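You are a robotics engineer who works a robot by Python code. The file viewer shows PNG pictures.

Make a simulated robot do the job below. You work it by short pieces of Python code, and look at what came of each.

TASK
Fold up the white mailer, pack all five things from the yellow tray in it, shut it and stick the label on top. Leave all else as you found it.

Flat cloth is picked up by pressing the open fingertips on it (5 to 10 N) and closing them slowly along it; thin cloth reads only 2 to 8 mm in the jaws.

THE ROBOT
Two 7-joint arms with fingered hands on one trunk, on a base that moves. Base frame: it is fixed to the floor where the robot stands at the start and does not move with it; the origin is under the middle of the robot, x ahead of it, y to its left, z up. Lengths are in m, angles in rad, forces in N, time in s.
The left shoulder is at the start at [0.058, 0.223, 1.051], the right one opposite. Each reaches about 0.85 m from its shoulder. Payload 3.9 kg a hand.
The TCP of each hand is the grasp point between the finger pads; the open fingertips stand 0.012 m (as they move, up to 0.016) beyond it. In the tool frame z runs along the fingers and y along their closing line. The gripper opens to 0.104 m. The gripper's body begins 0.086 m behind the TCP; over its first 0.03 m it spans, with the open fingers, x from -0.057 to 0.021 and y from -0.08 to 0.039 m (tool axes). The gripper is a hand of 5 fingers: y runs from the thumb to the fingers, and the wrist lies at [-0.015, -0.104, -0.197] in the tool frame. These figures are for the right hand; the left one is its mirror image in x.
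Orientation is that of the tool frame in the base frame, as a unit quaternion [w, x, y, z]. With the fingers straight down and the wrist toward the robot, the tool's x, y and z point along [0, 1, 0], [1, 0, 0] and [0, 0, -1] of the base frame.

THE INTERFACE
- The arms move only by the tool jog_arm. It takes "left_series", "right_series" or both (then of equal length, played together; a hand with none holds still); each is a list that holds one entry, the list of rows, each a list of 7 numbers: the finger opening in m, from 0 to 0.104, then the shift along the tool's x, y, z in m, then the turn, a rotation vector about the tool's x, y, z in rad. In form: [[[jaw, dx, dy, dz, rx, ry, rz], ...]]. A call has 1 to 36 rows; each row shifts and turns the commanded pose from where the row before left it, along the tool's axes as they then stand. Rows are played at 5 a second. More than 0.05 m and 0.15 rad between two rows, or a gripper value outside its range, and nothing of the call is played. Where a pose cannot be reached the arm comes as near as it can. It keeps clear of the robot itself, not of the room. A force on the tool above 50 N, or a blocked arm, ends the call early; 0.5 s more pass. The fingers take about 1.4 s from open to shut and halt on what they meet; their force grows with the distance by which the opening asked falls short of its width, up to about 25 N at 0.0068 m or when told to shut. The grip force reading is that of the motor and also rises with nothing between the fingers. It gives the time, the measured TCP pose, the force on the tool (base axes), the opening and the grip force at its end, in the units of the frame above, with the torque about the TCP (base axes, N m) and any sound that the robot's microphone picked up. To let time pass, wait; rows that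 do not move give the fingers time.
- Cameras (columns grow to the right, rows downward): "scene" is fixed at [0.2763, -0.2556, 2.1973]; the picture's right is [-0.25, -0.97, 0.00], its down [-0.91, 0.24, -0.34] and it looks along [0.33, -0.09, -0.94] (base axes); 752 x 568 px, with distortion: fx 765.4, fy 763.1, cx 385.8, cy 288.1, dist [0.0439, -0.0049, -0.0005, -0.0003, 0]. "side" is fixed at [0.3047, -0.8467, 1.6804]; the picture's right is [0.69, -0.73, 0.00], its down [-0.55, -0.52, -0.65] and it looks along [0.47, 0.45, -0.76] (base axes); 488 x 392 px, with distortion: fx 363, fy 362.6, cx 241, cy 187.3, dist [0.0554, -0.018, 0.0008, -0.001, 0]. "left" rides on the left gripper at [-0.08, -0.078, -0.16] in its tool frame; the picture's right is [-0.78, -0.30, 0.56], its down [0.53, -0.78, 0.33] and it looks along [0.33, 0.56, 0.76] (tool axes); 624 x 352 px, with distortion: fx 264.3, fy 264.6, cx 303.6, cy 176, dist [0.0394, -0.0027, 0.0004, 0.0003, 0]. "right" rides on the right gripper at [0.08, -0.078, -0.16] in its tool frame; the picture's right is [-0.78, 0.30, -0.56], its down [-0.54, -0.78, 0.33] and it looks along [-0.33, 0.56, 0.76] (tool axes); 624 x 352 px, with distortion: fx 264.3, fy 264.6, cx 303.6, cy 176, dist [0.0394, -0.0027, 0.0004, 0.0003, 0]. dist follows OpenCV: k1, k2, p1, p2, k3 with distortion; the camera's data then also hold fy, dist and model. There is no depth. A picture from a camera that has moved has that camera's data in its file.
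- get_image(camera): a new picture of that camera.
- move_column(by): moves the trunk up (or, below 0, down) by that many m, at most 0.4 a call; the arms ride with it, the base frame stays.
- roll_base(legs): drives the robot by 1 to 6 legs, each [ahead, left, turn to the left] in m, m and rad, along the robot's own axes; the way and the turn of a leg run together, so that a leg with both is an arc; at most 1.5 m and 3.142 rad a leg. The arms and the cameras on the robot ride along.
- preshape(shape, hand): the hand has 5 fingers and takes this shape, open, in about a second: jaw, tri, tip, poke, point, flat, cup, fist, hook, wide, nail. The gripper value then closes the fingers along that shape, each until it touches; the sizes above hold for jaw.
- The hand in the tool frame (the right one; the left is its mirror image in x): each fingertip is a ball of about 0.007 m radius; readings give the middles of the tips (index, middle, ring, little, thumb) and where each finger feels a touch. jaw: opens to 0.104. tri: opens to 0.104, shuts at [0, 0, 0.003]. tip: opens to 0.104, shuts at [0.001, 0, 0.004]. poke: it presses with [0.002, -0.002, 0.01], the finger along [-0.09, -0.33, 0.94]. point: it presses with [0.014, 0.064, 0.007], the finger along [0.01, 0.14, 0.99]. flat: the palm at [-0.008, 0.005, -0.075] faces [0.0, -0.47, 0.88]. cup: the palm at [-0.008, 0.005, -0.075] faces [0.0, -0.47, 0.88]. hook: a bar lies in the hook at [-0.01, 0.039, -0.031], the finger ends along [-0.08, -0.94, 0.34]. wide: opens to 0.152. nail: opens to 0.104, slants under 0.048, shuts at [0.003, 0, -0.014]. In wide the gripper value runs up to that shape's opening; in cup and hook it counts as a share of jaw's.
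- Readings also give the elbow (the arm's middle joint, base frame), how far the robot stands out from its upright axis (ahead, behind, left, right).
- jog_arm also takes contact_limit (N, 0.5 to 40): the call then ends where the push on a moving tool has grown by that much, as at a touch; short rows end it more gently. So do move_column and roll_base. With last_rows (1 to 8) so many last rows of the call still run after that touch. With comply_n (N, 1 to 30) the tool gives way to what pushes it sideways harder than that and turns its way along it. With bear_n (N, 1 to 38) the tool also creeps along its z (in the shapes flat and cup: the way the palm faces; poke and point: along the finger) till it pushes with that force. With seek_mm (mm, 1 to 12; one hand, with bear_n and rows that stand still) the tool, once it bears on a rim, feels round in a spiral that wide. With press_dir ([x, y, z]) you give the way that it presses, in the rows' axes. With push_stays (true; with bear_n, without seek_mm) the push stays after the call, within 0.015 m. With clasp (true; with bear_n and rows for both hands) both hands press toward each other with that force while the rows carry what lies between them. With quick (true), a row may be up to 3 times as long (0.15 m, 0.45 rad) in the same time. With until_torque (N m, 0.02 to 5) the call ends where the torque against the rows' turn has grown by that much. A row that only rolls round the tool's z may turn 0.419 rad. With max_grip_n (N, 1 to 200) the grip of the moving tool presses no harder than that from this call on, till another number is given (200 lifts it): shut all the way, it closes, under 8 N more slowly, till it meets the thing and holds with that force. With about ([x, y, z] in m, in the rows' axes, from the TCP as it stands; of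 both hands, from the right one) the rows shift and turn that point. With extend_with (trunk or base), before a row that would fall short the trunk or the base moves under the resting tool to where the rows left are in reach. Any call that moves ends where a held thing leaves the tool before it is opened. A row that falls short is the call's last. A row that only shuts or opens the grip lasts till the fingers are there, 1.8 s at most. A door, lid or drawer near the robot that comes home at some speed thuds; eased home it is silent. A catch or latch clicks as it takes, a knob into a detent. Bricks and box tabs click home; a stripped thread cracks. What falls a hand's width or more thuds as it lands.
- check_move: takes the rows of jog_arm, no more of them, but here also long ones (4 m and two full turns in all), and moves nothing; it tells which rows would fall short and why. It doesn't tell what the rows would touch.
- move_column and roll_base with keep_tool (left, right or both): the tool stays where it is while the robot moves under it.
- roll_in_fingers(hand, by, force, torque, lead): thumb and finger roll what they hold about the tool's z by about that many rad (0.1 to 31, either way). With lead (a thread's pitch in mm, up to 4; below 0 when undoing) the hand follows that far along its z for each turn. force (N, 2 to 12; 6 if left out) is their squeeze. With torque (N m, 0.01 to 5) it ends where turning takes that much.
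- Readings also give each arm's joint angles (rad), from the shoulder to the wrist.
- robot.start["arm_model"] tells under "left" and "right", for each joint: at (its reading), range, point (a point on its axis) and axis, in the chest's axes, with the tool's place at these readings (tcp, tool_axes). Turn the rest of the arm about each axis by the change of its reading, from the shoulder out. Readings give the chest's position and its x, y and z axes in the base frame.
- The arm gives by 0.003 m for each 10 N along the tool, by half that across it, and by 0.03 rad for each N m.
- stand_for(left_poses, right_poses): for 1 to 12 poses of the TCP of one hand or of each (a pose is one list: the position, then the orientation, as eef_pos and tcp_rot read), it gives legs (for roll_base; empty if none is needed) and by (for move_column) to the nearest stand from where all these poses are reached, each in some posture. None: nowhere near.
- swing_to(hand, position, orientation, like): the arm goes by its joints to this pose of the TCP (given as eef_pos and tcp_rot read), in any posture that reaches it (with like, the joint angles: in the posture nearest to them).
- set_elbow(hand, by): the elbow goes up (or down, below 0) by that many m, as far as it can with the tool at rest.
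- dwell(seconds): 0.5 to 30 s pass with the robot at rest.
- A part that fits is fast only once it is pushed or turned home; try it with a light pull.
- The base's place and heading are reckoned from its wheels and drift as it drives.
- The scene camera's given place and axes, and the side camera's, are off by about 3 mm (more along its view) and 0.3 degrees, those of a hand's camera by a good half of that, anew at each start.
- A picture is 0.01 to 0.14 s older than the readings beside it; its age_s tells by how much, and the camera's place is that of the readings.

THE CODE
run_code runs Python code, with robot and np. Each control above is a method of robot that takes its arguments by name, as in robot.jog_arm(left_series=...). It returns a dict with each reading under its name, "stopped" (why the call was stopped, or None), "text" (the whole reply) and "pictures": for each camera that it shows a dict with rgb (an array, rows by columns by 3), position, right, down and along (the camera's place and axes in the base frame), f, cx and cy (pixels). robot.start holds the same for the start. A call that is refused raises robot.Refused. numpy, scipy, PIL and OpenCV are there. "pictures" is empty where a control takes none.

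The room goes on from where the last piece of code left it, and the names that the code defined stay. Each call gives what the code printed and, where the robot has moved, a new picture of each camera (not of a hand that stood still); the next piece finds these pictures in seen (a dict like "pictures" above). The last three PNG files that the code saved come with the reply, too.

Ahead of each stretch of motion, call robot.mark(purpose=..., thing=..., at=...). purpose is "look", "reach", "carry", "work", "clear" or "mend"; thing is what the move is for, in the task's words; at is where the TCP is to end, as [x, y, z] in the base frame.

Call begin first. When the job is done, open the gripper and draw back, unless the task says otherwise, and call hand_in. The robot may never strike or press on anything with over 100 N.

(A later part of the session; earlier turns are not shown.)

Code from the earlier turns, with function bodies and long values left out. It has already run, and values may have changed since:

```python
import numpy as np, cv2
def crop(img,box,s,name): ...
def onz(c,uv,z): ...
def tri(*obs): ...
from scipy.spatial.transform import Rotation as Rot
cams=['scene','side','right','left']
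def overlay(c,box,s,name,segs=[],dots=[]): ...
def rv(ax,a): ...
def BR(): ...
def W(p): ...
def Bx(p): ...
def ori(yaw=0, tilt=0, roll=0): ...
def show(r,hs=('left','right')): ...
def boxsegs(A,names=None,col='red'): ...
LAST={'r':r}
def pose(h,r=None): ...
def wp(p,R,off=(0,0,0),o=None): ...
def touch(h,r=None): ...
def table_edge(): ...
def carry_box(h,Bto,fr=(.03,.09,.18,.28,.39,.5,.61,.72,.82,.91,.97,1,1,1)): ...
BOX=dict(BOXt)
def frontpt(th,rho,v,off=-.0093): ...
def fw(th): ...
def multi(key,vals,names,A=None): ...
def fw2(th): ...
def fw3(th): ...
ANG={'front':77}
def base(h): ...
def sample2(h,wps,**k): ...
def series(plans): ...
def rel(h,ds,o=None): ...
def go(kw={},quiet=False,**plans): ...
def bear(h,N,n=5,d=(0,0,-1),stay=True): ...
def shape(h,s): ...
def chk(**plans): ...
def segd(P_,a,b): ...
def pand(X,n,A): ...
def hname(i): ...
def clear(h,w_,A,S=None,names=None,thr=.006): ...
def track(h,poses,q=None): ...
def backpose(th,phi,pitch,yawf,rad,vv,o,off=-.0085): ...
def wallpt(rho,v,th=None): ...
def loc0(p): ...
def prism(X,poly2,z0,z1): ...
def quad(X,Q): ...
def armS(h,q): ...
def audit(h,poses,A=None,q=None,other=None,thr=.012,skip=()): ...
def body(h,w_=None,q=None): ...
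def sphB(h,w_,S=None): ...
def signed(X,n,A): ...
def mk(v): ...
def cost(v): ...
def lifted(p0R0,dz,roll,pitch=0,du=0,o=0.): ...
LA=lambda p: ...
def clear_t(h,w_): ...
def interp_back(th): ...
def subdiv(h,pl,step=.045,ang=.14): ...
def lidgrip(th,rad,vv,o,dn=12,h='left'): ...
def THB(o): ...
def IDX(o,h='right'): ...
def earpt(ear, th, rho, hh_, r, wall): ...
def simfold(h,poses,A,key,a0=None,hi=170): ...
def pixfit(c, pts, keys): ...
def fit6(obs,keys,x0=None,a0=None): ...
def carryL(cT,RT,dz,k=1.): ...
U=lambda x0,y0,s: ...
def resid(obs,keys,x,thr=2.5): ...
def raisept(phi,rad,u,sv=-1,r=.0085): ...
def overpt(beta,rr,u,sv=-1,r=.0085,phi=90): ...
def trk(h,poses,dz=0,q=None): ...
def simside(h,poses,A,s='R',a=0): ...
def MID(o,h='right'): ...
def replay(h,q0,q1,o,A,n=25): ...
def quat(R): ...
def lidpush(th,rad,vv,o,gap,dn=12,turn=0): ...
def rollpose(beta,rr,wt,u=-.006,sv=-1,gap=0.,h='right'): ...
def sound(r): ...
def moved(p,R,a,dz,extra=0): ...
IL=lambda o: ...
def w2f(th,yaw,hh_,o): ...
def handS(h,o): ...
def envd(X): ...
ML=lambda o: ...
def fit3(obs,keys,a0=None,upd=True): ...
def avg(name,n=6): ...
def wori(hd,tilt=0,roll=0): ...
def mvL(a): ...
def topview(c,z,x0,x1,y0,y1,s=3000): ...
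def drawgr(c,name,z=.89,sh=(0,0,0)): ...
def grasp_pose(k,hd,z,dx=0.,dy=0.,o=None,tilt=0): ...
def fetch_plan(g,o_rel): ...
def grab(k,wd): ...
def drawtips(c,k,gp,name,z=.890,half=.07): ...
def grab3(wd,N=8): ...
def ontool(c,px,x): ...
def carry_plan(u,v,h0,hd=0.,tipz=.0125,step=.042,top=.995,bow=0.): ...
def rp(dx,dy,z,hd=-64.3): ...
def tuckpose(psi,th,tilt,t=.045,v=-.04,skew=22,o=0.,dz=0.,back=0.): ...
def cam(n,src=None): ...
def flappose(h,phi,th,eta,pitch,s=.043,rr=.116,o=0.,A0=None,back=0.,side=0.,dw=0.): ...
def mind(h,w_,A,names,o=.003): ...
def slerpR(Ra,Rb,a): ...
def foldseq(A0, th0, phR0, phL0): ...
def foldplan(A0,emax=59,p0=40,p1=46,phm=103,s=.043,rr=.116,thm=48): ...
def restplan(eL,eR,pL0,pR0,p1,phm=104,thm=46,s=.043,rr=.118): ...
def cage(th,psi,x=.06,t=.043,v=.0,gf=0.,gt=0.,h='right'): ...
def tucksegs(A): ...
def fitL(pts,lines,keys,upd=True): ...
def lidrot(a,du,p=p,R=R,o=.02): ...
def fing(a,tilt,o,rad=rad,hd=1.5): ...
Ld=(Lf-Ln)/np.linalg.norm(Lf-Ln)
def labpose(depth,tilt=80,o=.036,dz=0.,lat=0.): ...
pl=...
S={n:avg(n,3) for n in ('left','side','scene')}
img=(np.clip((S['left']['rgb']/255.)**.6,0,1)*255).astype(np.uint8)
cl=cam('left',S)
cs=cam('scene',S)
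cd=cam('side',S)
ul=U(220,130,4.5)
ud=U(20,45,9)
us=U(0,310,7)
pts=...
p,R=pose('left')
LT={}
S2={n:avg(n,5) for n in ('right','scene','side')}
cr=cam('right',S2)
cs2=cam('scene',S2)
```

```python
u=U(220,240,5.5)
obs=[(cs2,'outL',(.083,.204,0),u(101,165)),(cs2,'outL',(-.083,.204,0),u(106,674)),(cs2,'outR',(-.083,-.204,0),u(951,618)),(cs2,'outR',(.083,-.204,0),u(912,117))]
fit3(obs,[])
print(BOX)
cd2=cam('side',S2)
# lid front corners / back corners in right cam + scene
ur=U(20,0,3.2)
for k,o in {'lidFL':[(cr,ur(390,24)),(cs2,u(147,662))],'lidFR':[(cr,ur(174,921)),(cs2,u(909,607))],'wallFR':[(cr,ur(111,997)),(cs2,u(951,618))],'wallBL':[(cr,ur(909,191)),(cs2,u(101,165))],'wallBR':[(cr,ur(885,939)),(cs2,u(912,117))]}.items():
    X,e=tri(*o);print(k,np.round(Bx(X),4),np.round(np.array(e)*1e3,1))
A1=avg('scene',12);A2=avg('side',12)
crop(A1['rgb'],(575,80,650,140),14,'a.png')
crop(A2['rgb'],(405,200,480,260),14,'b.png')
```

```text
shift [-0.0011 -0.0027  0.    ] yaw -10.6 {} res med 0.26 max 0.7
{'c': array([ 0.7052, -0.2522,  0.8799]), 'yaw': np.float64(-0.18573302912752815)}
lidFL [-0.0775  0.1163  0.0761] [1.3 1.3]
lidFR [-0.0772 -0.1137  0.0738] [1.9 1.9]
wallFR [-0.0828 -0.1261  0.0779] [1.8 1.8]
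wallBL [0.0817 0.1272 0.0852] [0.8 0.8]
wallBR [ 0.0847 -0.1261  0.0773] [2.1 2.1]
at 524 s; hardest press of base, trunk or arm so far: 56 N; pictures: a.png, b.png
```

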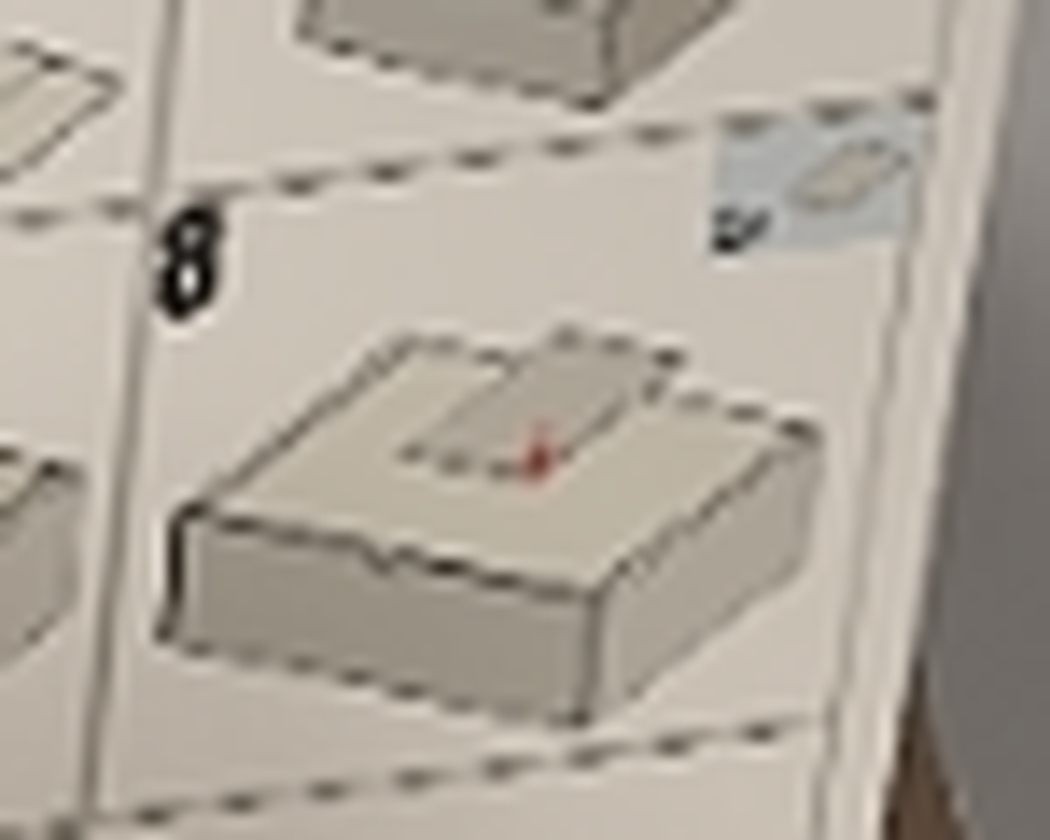

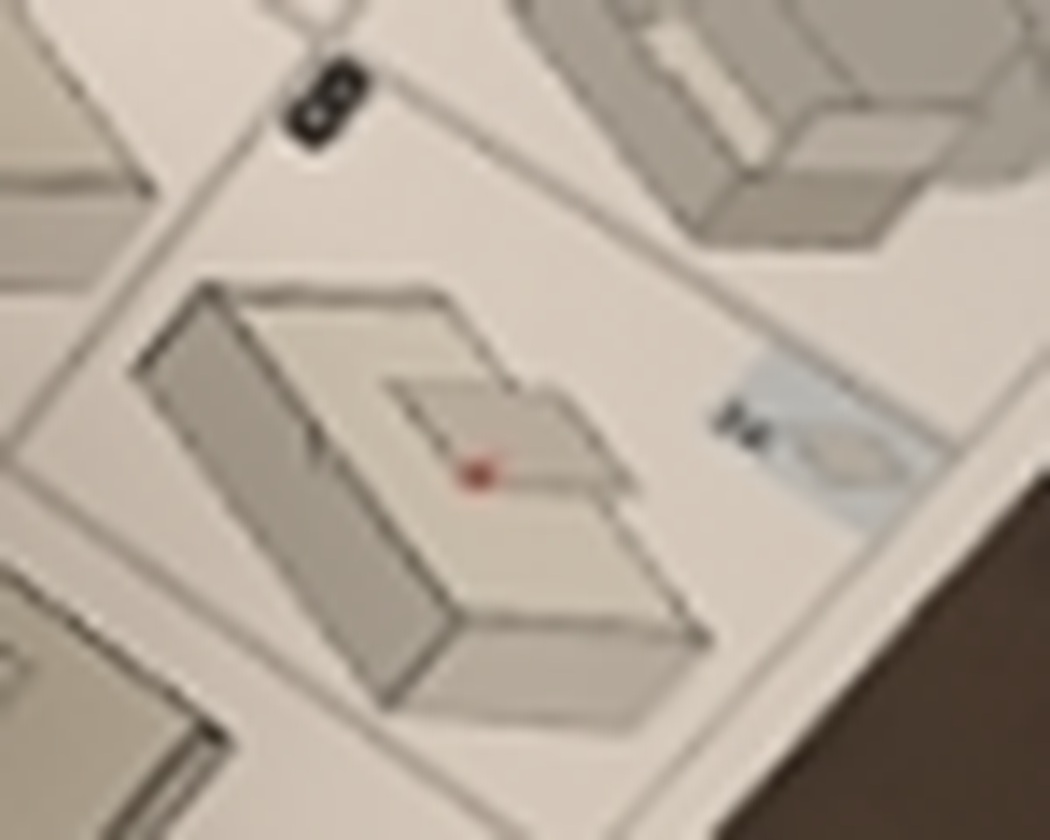

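```python
VL=-.019
def lpl(u,w,tilt=78,o=0.,v=None,yaw=-1.,roll=-3.): return wp([u,(VL-.003) if v is None else v,w],ori(yaw,tilt,roll),(0,0,0),o)
pC=sample2('left',[wp([-.10,.33,.172],ori(11,80,-1),(0,0,0),0.),wp([-.055,.10,.172],ori(2,79,-2.5),(0,0,0),0.),lpl(-.034,.146)],step=.032)
print(len(pC))
ANG['lid']=92
oR=body('right')
tr=audit('left',pC,ANG,other=oR,thr=.03)
chk(left=pC)
for tl in (78,72,66):
  for w in (.12,.112,.105):
    for o in (0,.016):
        print(tl,w,o,clear('left',lpl(-.042,w,tl,o),ANG,names=['front','lid'],thr=.03))
```

```text
18
left ik err 0.000 margin 0.17 elbow z -0.00..0.29 {'front': '29mm row17 thumb4'}
every row is in reach
78 0.12 0 ['front:thumb3 6', 'lid:thumb2 12', 'table:wrist 7']
78 0.12 0.016 ['front:thumb3 4', 'lid:thumb2 8', 'table:wrist 7']
78 0.112 0 ['front:thumb3 -1', 'lid:thumb2 4', 'table:wrist -1']
78 0.112 0.016 ['front:thumb3 -3', 'lid:thumb2 0', 'table:wrist -1']
78 0.105 0 ['front:thumb3 -6', 'lid:thumb2 -2', 'table:wrist -8']
78 0.105 0.016 ['front:thumb3 -7', 'lid:thumb2 -6', 'table:wrist -8']
72 0.12 0 ['front:thumb3 12', 'lid:thumb2 16', 'table:wrist 29']
72 0.12 0.016 ['front:thumb3 10', 'lid:thumb2 12', 'table:wrist 29']
72 0.112 0 ['front:thumb3 4', 'lid:thumb2 8', 'table:wrist 21']
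72 0.112 0.016 ['front:thumb3 3', 'lid:thumb2 4', 'table:wrist 21']
72 0.105 0 ['front:thumb3 -1', 'lid:thumb2 2', 'table:wrist 14']
72 0.105 0.016 ['front:thumb3 -2', 'lid:thumb2 -2', 'table:wrist 14']
66 0.12 0 ['front:thumb3 18', 'lid:thumb2 20']
66 0.12 0.016 ['front:thumb2 16', 'lid:thumb2 16']
66 0.112 0 ['front:thumb3 10', 'lid:thumb2 12']
66 0.112 0.016 ['front:thumb2 8', 'lid:thumb2 9']
66 0.105 0 ['front:thumb3 4', 'lid:thumb2 6']
66 0.105 0.016 ['front:thumb2 1', 'lid:thumb1 2']
at 524 s; hardest press of base, trunk or arm so far: 56 N; pictures: scene, side
```

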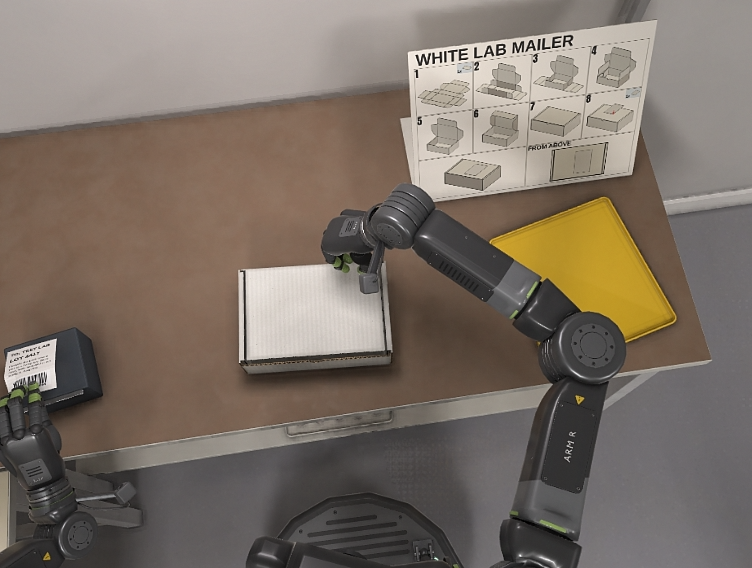

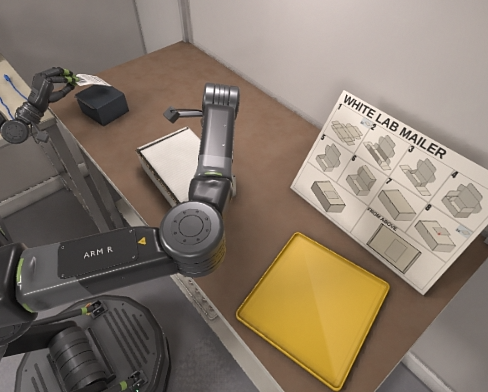

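```python
pC=sample2('left',[wp([-.10,.33,.176],ori(11,79,-1),(0,0,0),0.),wp([-.055,.10,.178],ori(2,76,-2.5),(0,0,0),0.),lpl(-.030,.153,74)],step=.032)
print(LAST['r']['left_elbow'])
tr=audit('left',pC,ANG,other=oR,thr=.03)
if chk(left=pC):
    robot.mark(purpose='carry',thing='label',at=[float(x) for x in lpl(-.041,.116,72)[0]])
    r=go({},left=pC)
    S={n:avg(n,3) for n in cams}
    crop(S['scene']['rgb'],(220,240,420,400),5.5,'a.png')
    crop(S['left']['rgb'],(250,150,500,352),4.5,'b.png')
    crop(S['right']['rgb'],(20,0,340,330),3.2,'c.png')
```

```text
[0.3114, 0.3553, 1.1812]
left ik err 0.000 margin 0.14 elbow z -0.01..0.29 {}
every row is in reach
left miss mm [ 0.8  0.7 -1.6] deg 0.3
t 528.8 stopped: None
left box [-0.0292 -0.0213  0.1514] F [0.2 0.2 0.3] w 0.0 g 11.8 q [ 0.74  0.33 -1.42  2.   -1.16 -1.43  1.5 ]
right box [ 0.0521 -0.0733  0.1442] F [ 0.6 -0.3  0.4] w 0.0114 g 0.1 q [ 1.63  0.49 -1.46  1.35  1.7  -1.22 -0.26]
  | left_touch: [[-0.0027, -0.0002, 0.0035], [0.0119, 0.0018, 0.0032], -, -, [0.0013, -0.0007, 0.0029]]
  | left joints allow a turn about the tool's z of: [3.316, -1.396]
  | hardest press of base, trunk or arm so far: 56 N
  | stops so far: 1
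at 529 s; hardest press of base, trunk or arm so far: 56 N; pictures: scene, left, side, a.png, b.png, c.png
```

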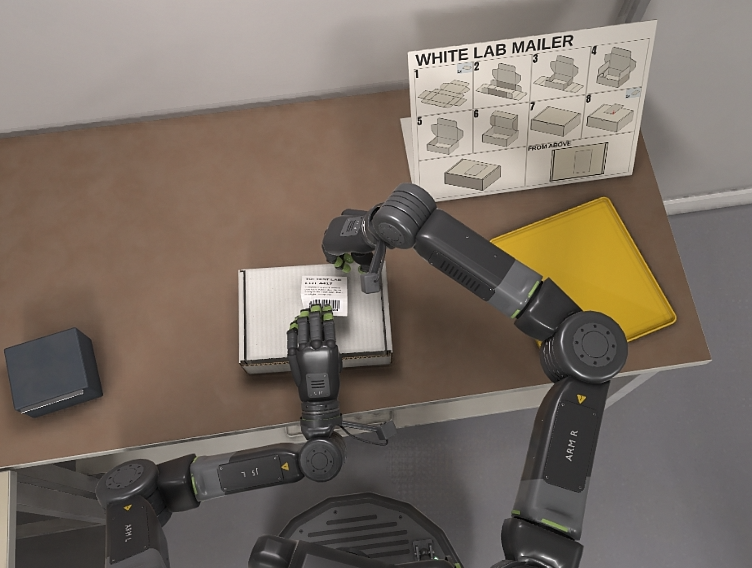

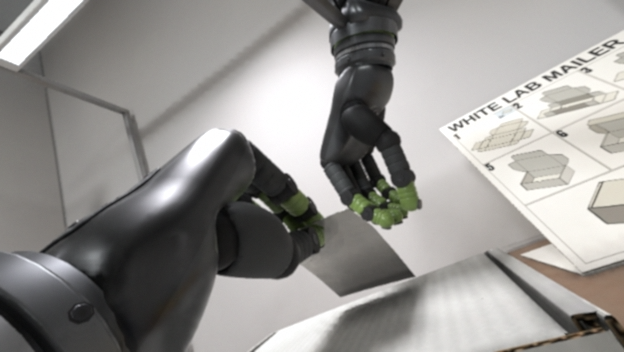

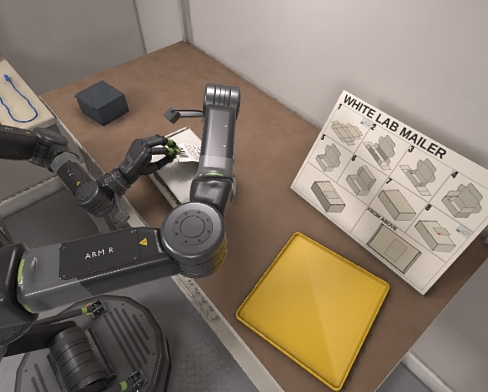

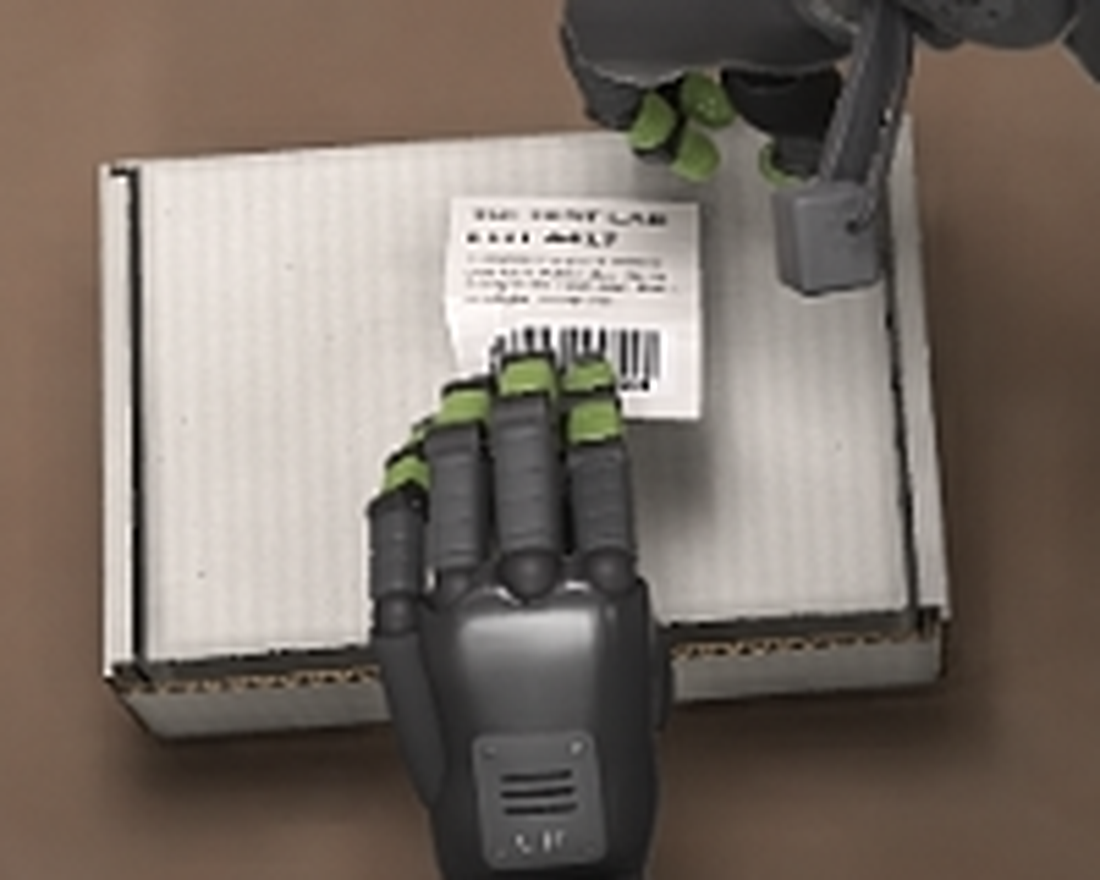

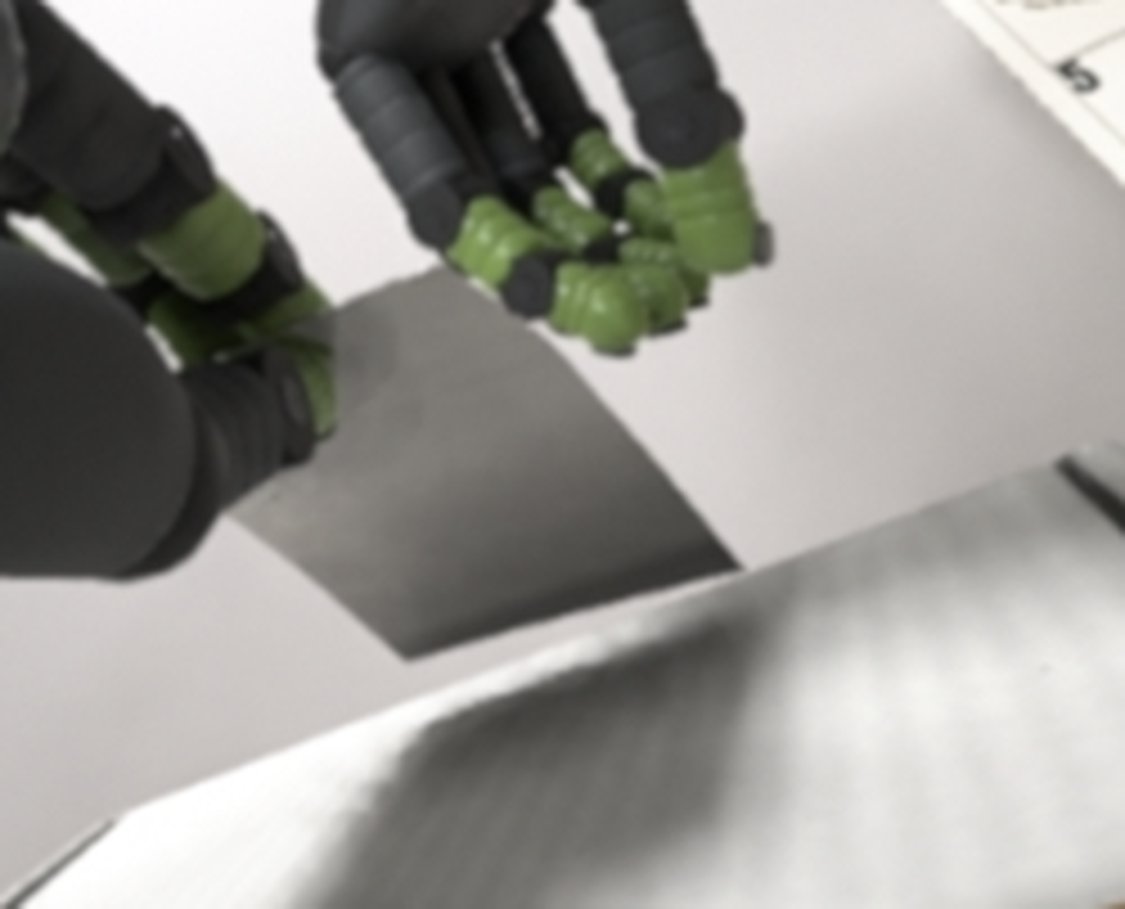

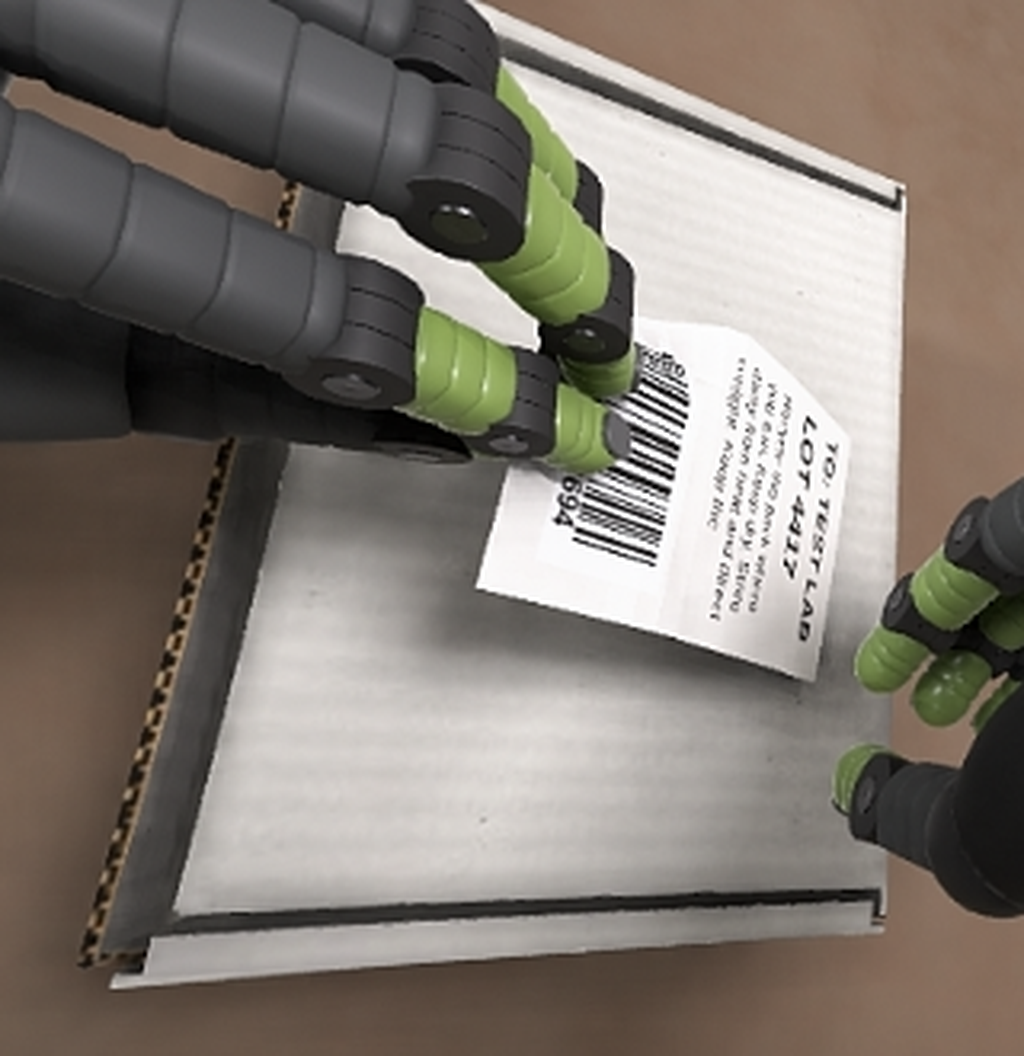

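```python
cl=cam('left',S);cs=cam('scene',S);cr=cam('right',S)
ul=U(250,150,4.5);us=U(220,240,5.5);ur=U(20,0,3.2)
pts={'nearR':[(cr,ur(476,588)),(cs,us(700,420))],
 'farR':[(cl,ul(745,569)),(cr,ur(812,681)),(cs,us(699,203))],
 'farL':[(cl,ul(409,660)),(cr,ur(850,437)),(cs,us(451,197))],
 'h1L':[(cr,ur(728,327)),(cs,us(445,313))]}
p,R=pose('left');LT={};LB={}
for k,o in pts.items():
    X,e=tri(*o);LT[k]=(X-p)@R;LB[k]=Bx(X);print(k,np.round(Bx(X),4),np.round(np.array(e)*1e3,1),'tool',np.round(LT[k],4))
d=LB['farL']-LB['farR'];print('far edge yaw %.1f roll %.1f'%(np.degrees(np.arctan2(-d[0],d[1])),np.degrees(np.arctan2(d[2],d[1]))),np.linalg.norm(d))
d=LB['farR']-LB['nearR'];print('side yaw %.1f'%np.degrees(np.arctan2(d[1],d[0])),np.linalg.norm(d))
print(np.round(LAST['r']['left_fingertips'],4))
```

```text
nearR [-0.0387 -0.0559  0.1571] [1.7 1.7] tool [-0.0349  0.0015 -0.0097]
farR [ 0.0535 -0.0573  0.0887] [1.  2.6 1.7] tool [-0.0315 -0.0391  0.0977]
farL [0.0589 0.0179 0.0948] [1.9 2.1 0.2] tool [ 0.0433 -0.0287  0.0989]
h1L [0.0044 0.0166 0.1411] [0.3 0.3] tool [0.039  0.0008 0.034 ]
far edge yaw -4.1 roll 4.6 0.07554105513265791
side yaw -0.9 0.11483414556757313
[[-0.0043  0.004   0.0036]
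 [ 0.0114  0.0068  0.0033]
 [ 0.0268  0.0039 -0.0007]
 [ 0.0419  0.0025 -0.012 ]
 [ 0.0001 -0.0049  0.0029]]
at 529 s; hardest press of base, trunk or arm so far: 56 N; pictures: none, as the robot has not moved
```

```python
pB,RB=Bx(pose('left')[0]),BR().T@pose('left')[1]
d=LB['farL']-LB['farR'];d/=np.linalg.norm(d)
ax=np.cross(d,[0,1,0]);Q=Rot.from_rotvec(ax/np.linalg.norm(ax)*np.arcsin(np.linalg.norm(ax))*.9).as_matrix()
R1=Q@RB;fc=((LT['farL']+LT['farR'])/2)
F=np.array([.0565,VL,.0815])
p1=F-R1@fc;print('touch TCP',p1,np.linalg.norm(fc))
Lc=np.linalg.norm(fc[1:])
def arc(w,dt,extra=0):
    h=w-F[2];return wp([F[0]-np.sqrt((Lc+extra)**2-h*h),p1[1],w],rv([0,1,0],np.radians(dt))@R1,(0,0,0),0.)
wL=[wp(p1+[0,0,.003],R1,(0,0,0),0.),arc(.133,1,-.001),arc(.118,2,-.002)]
for w_ in wL: print(np.round(Bx(w_[0]),4),clear('left',(w_[0],w_[1],.016),ANG,names=['front','lid'],thr=.03))
def rp(u,w,o=.012,yaw=70,tilt=-3,v=VL): return wp([u,v,w],ori(yaw,tilt),(-.002,0,.003),o)
wR=[rp(.043,.128,v=-.04),rp(.040,.098)]
n=9
pL=sample2('left',wL,n=n);pR=sample2('right',wR,n=n)
oL=[body('left',w_) for w_ in pL]
audit('right',pR,ANG,other=oL,thr=.03);audit('left',pL,ANG,thr=.02)
chk(left=pL,right=pR)
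w_=wR[-1];print(np.round(Bx(w_[0]+np.array(LAST['r']['right_fingertips'])@w_[1].T),4))
```

```text
touch TCP [-0.0287 -0.0217  0.1413] 0.10415537377211319
[-0.0287 -0.0217  0.1443] []
[-0.0327 -0.0217  0.133 ] ['front:thumb3 20', 'lid:thumb3 22']
[-0.0387 -0.0217  0.118 ] ['front:thumb3 7', 'lid:thumb2 10', 'table:wrist 26']
right ik err 0.000 margin 0.73 elbow z 0.24..0.30 {'back': '19mm row8 r0', 'lid': '9mm row8 m0'}
left ik err 0.000 margin 0.52 elbow z -0.01..0.04 {'front': '9mm row8 thumb3', 'lid': '14mm row8 thumb2', 'tuck': '14mm row8 thumb2'}
every row is in reach
[[ 0.0372 -0.0038  0.096 ]
 [ 0.0529 -0.0105  0.097 ]
 [ 0.0694 -0.0146  0.0994]
 [ 0.0836 -0.0168  0.112 ]
 [ 0.0336 -0.0318  0.0988]]
at 529 s; hardest press of base, trunk or arm so far: 56 N; pictures: scene, side
```

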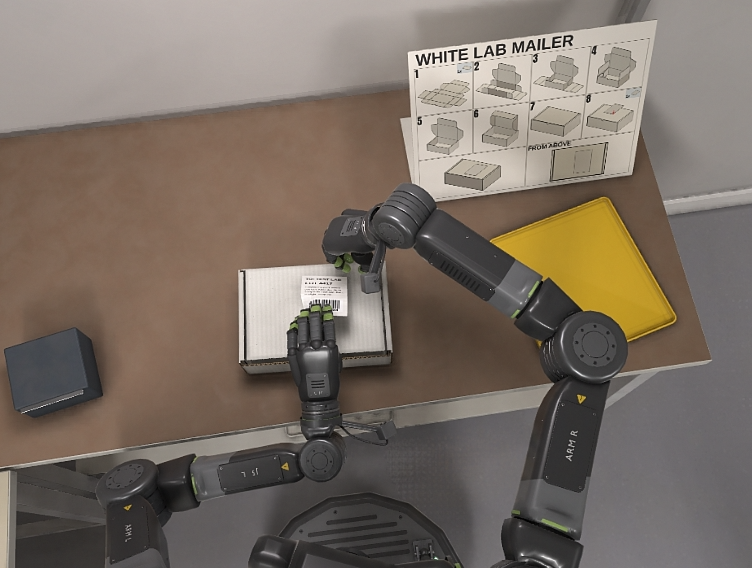

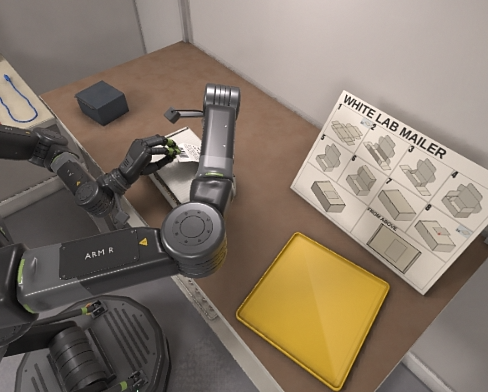

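```python
wR=[rp(.043,.130,v=-.042),rp(.037,.107,v=-.021)]
pL=sample2('left',wL,n=n);pR=sample2('right',wR,n=n)
r=go({},left=pL,right=pR)
S={k:avg(k,3) for k in cams}
crop(S['scene']['rgb'],(220,240,420,400),5.5,'a.png')
crop(S['left']['rgb'],(250,130,500,332),4.5,'b.png')
crop(S['right']['rgb'],(100,60,420,352),3.4,'c.png')
```

```text
left miss mm [-1.6 -1.1 -0.3] deg 0.3
right miss mm [-1.7  2.6 -0.3] deg 0.2
t 531.7 stopped: None
left box [-0.0403 -0.0228  0.1177] F [ 0.2 -0.5  0.4] w 0.0 g 12.1 q [ 0.66  0.28 -1.44  1.93 -1.22 -1.52  1.57]
right box [ 0.0335 -0.0176  0.1097] F [ 0.5  0.5 -0.5] w 0.0114 g 0.0 q [ 1.55  0.45 -1.48  1.43  1.64 -1.05 -0.23]
  | left_touch: [[-0.0049, -0.0004, 0.0042], [0.0125, 0.0021, 0.0032], -, -, [0.0002, 0.0005, 0.0038]]
  | left joints allow a turn about the tool's z of: [3.665, -1.222]
  | right joints allow a turn about the tool's z of: [2.967, -1.222]
  | hardest press of base, trunk or arm so far: 56 N
  | stops so far: 1
at 532 s; hardest press of base, trunk or arm so far: 56 N; pictures: scene, right, left, side, a.png, b.png, c.png
```

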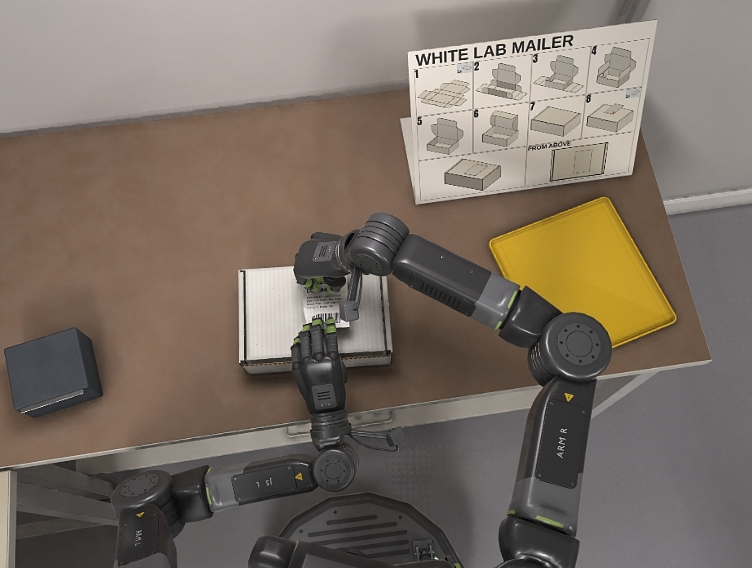

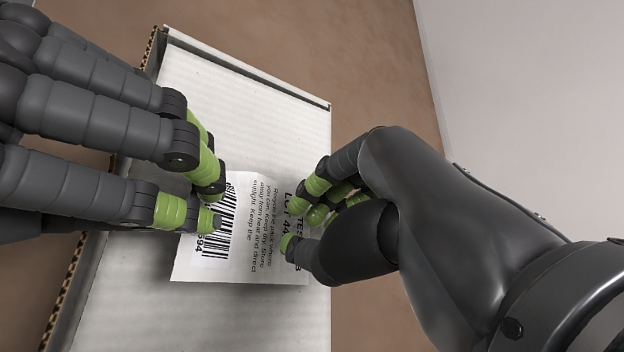

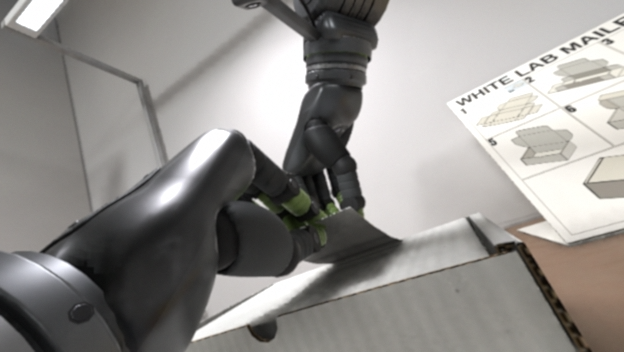

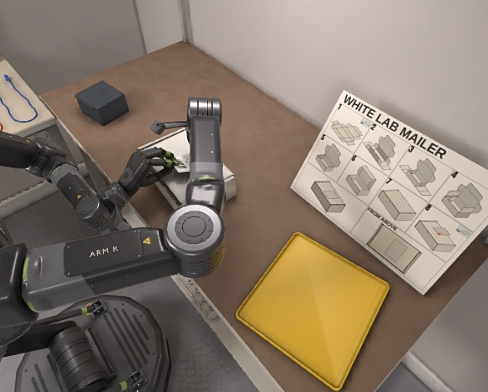

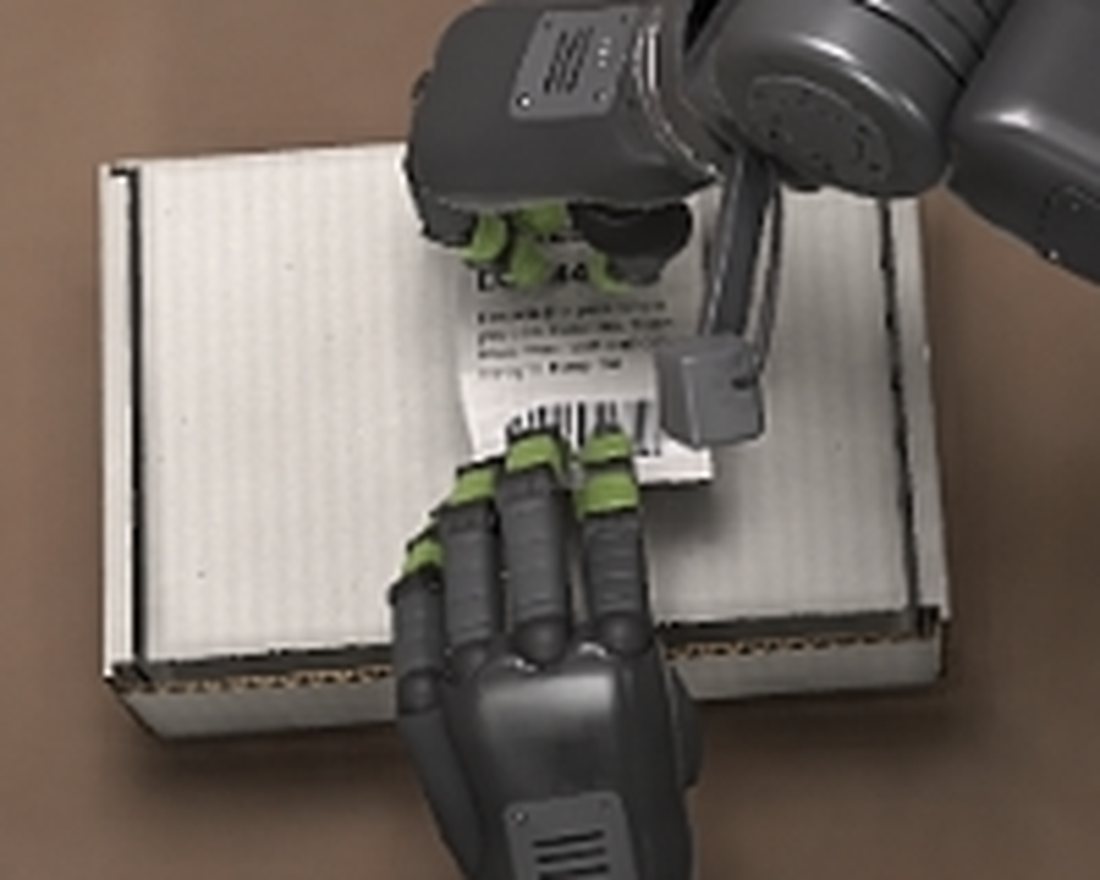

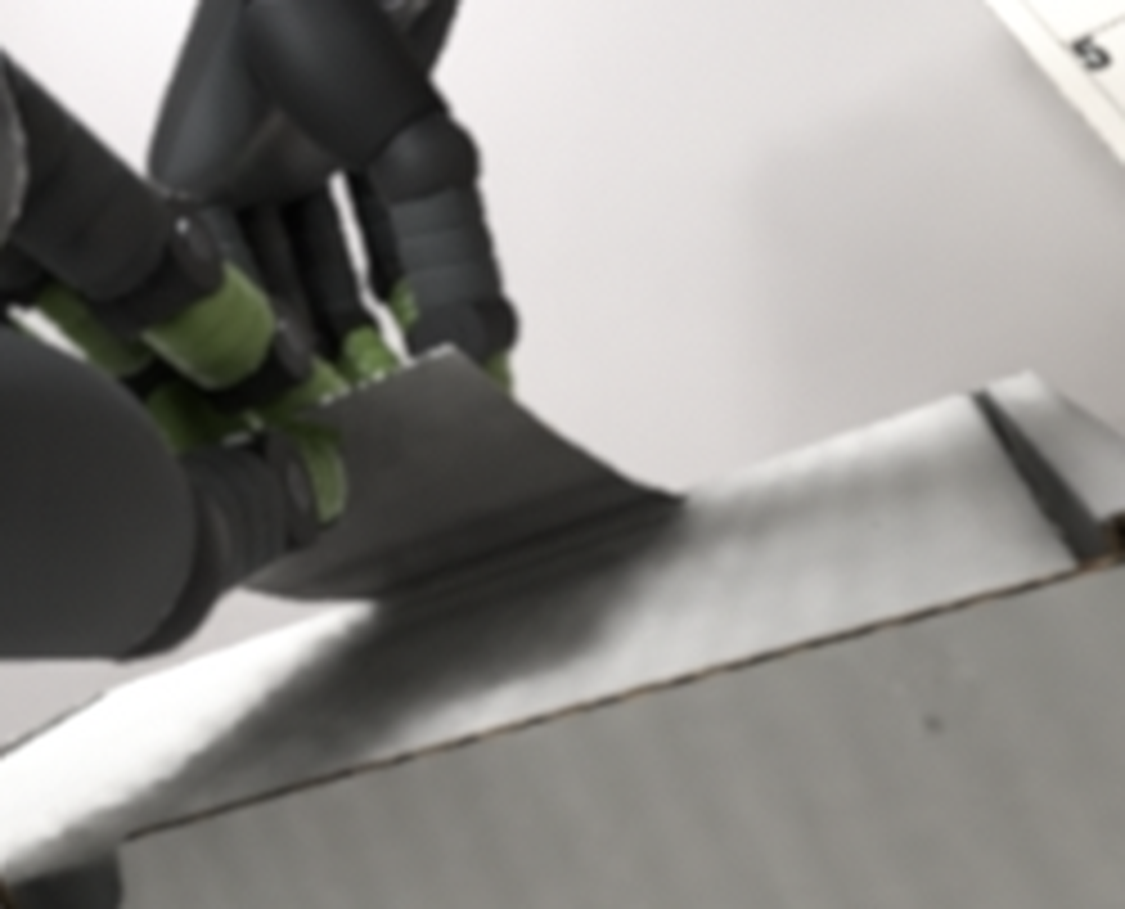

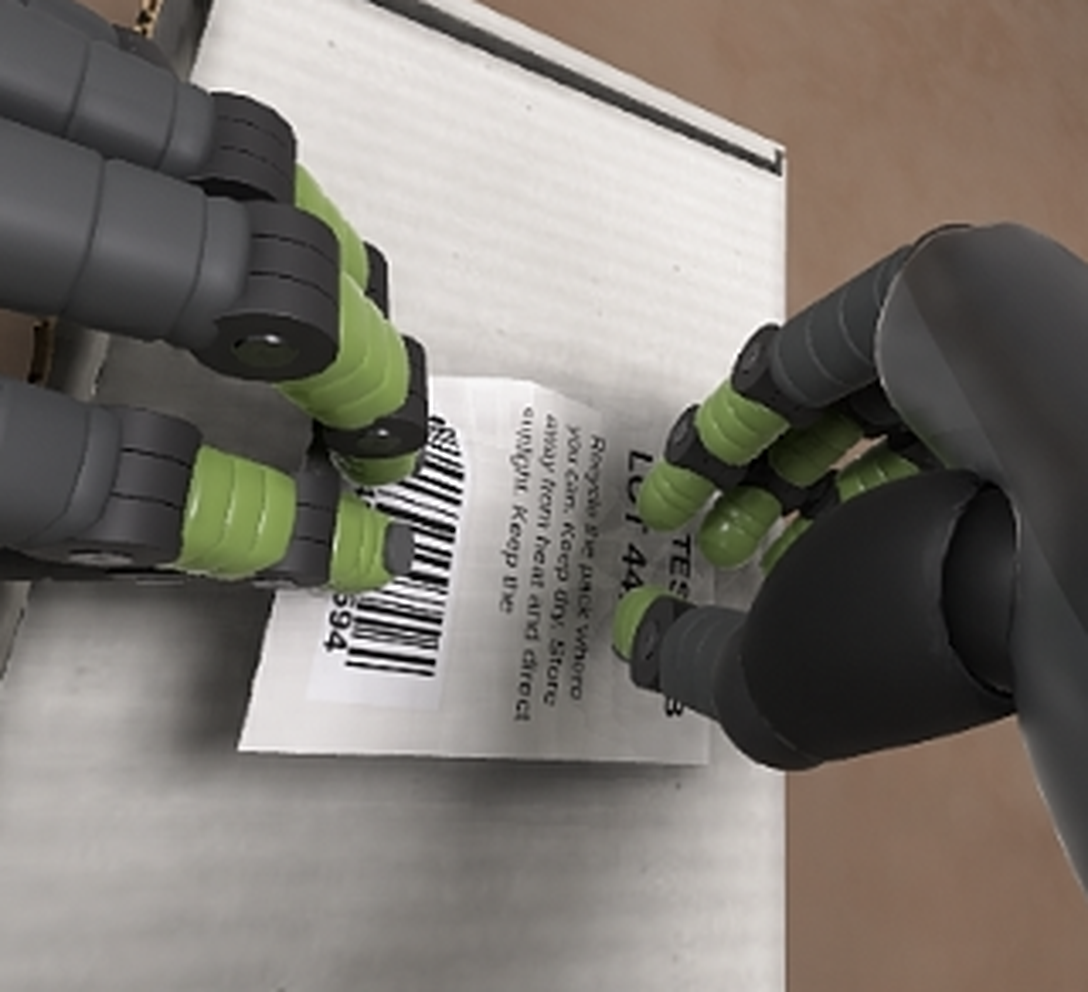

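```python
cl=cam('left',S);cs=cam('scene',S);cr=cam('right',S)
ul=U(250,130,4.5);us=U(220,240,5.5);ur=U(100,60,3.4)
pts={'nearR':[(cr,ur(238,750)),(cs,us(711,478)),(cl,ul(449,346))],
 'farR':[(cl,ul(688,497)),(cr,ur(708,763))],
 'h1L':[(cr,ur(531,380)),(cs,us(461,372))]}
for k,o in pts.items():
    X,e=tri(*o);LB[k]=Bx(X);print(k,np.round(Bx(X),4),np.round(np.array(e)*1e3,1))
d=LB['farR']-LB['nearR'];print('side yaw %.1f'%np.degrees(np.arctan2(d[1],d[0])),np.linalg.norm(d))
z=BOX['c'][2]+.081
for px in [(708,763),(712,720),(716,580)]: print(np.round(Bx(onz(cr,ur(*px),z)),4))
for px in [(786,150),(786,950)]: print('back edge',np.round(Bx(onz(cr,ur(*px),z)),4))
```

```text
nearR [-0.0457 -0.0574  0.1208] [2.1 1.3 0.9]
farR [ 0.0615 -0.0564  0.0809] [1.5 1.5]
h1L [-0.0053  0.015   0.1121] [0.5 0.5]
side yaw 0.5 0.11440739130770636
[ 0.061 -0.055  0.081]
[ 0.0618 -0.0455  0.081 ]
[ 0.0616 -0.0123  0.081 ]
back edge [0.0831 0.1294 0.081 ]
back edge [ 0.0844 -0.0936  0.081 ]
at 532 s; hardest press of base, trunk or arm so far: 56 N; pictures: none, as the robot has not moved
```

```python
w_=rp(.039,.092,v=-.021)
robot.mark(purpose='work',thing='label',at=[float(x) for x in w_[0]])
r=go({},True,right=sample2('right',[w_],n=3))
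r=bear('right',10,7);show(r);print(touch('right'),touch('left'))
S={k:avg(k,3) for k in cams}
crop(S['left']['rgb'],(250,130,500,332),4.5,'b.png')
crop(S['right']['rgb'],(100,60,420,352),3.4,'c.png')
```

```text
right miss mm [-0.8  0.3 -0.3] deg 0.2
t 534.6 stopped: None
left box [-0.0405 -0.0226  0.1178] F [ 1.2  0.6 -0.9] w 0.0 g 12.2 q [ 0.66  0.28 -1.44  1.93 -1.22 -1.52  1.57]
right box [ 0.0364 -0.0168  0.0938] F [-0.3  0.  11.5] w 0.0106 g 0.1 q [ 1.52  0.44 -1.48  1.41  1.62 -1.03 -0.24]
  | left_mean force: [0.53, 0.07, -0.41]
  | left_touch: [[-0.0073, 0.0004, 0.0041], [0.0117, 0.0015, 0.0031], -, -, [-0.0003, -0.0001, 0.0043]]
  | right_mean force: [-0.18, 0.58, 8.01]
  | right_still pressing with: 10
  | right_touch: [[0.0081, 0.0138, 0.0118], [-0.0139, 0.01, 0.0117], -, -, -]
  | right joints allow a turn about the tool's z of: [2.967, -1.222]
  | hardest press of base, trunk or arm so far: 56 N
  | stops so far: 1
[(0, array([ 0.0334, -0.0016,  0.0814])), (1, array([ 0.0527, -0.0127,  0.0817]))] [(0, array([-0.0361, -0.0298,  0.1178])), (1, array([-0.0377, -0.0108,  0.1169])), (4, array([-0.0364, -0.0229,  0.1164]))]
at 535 s; hardest press of base, trunk or arm so far: 56 N; pictures: scene, right, side, b.png, c.png
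```

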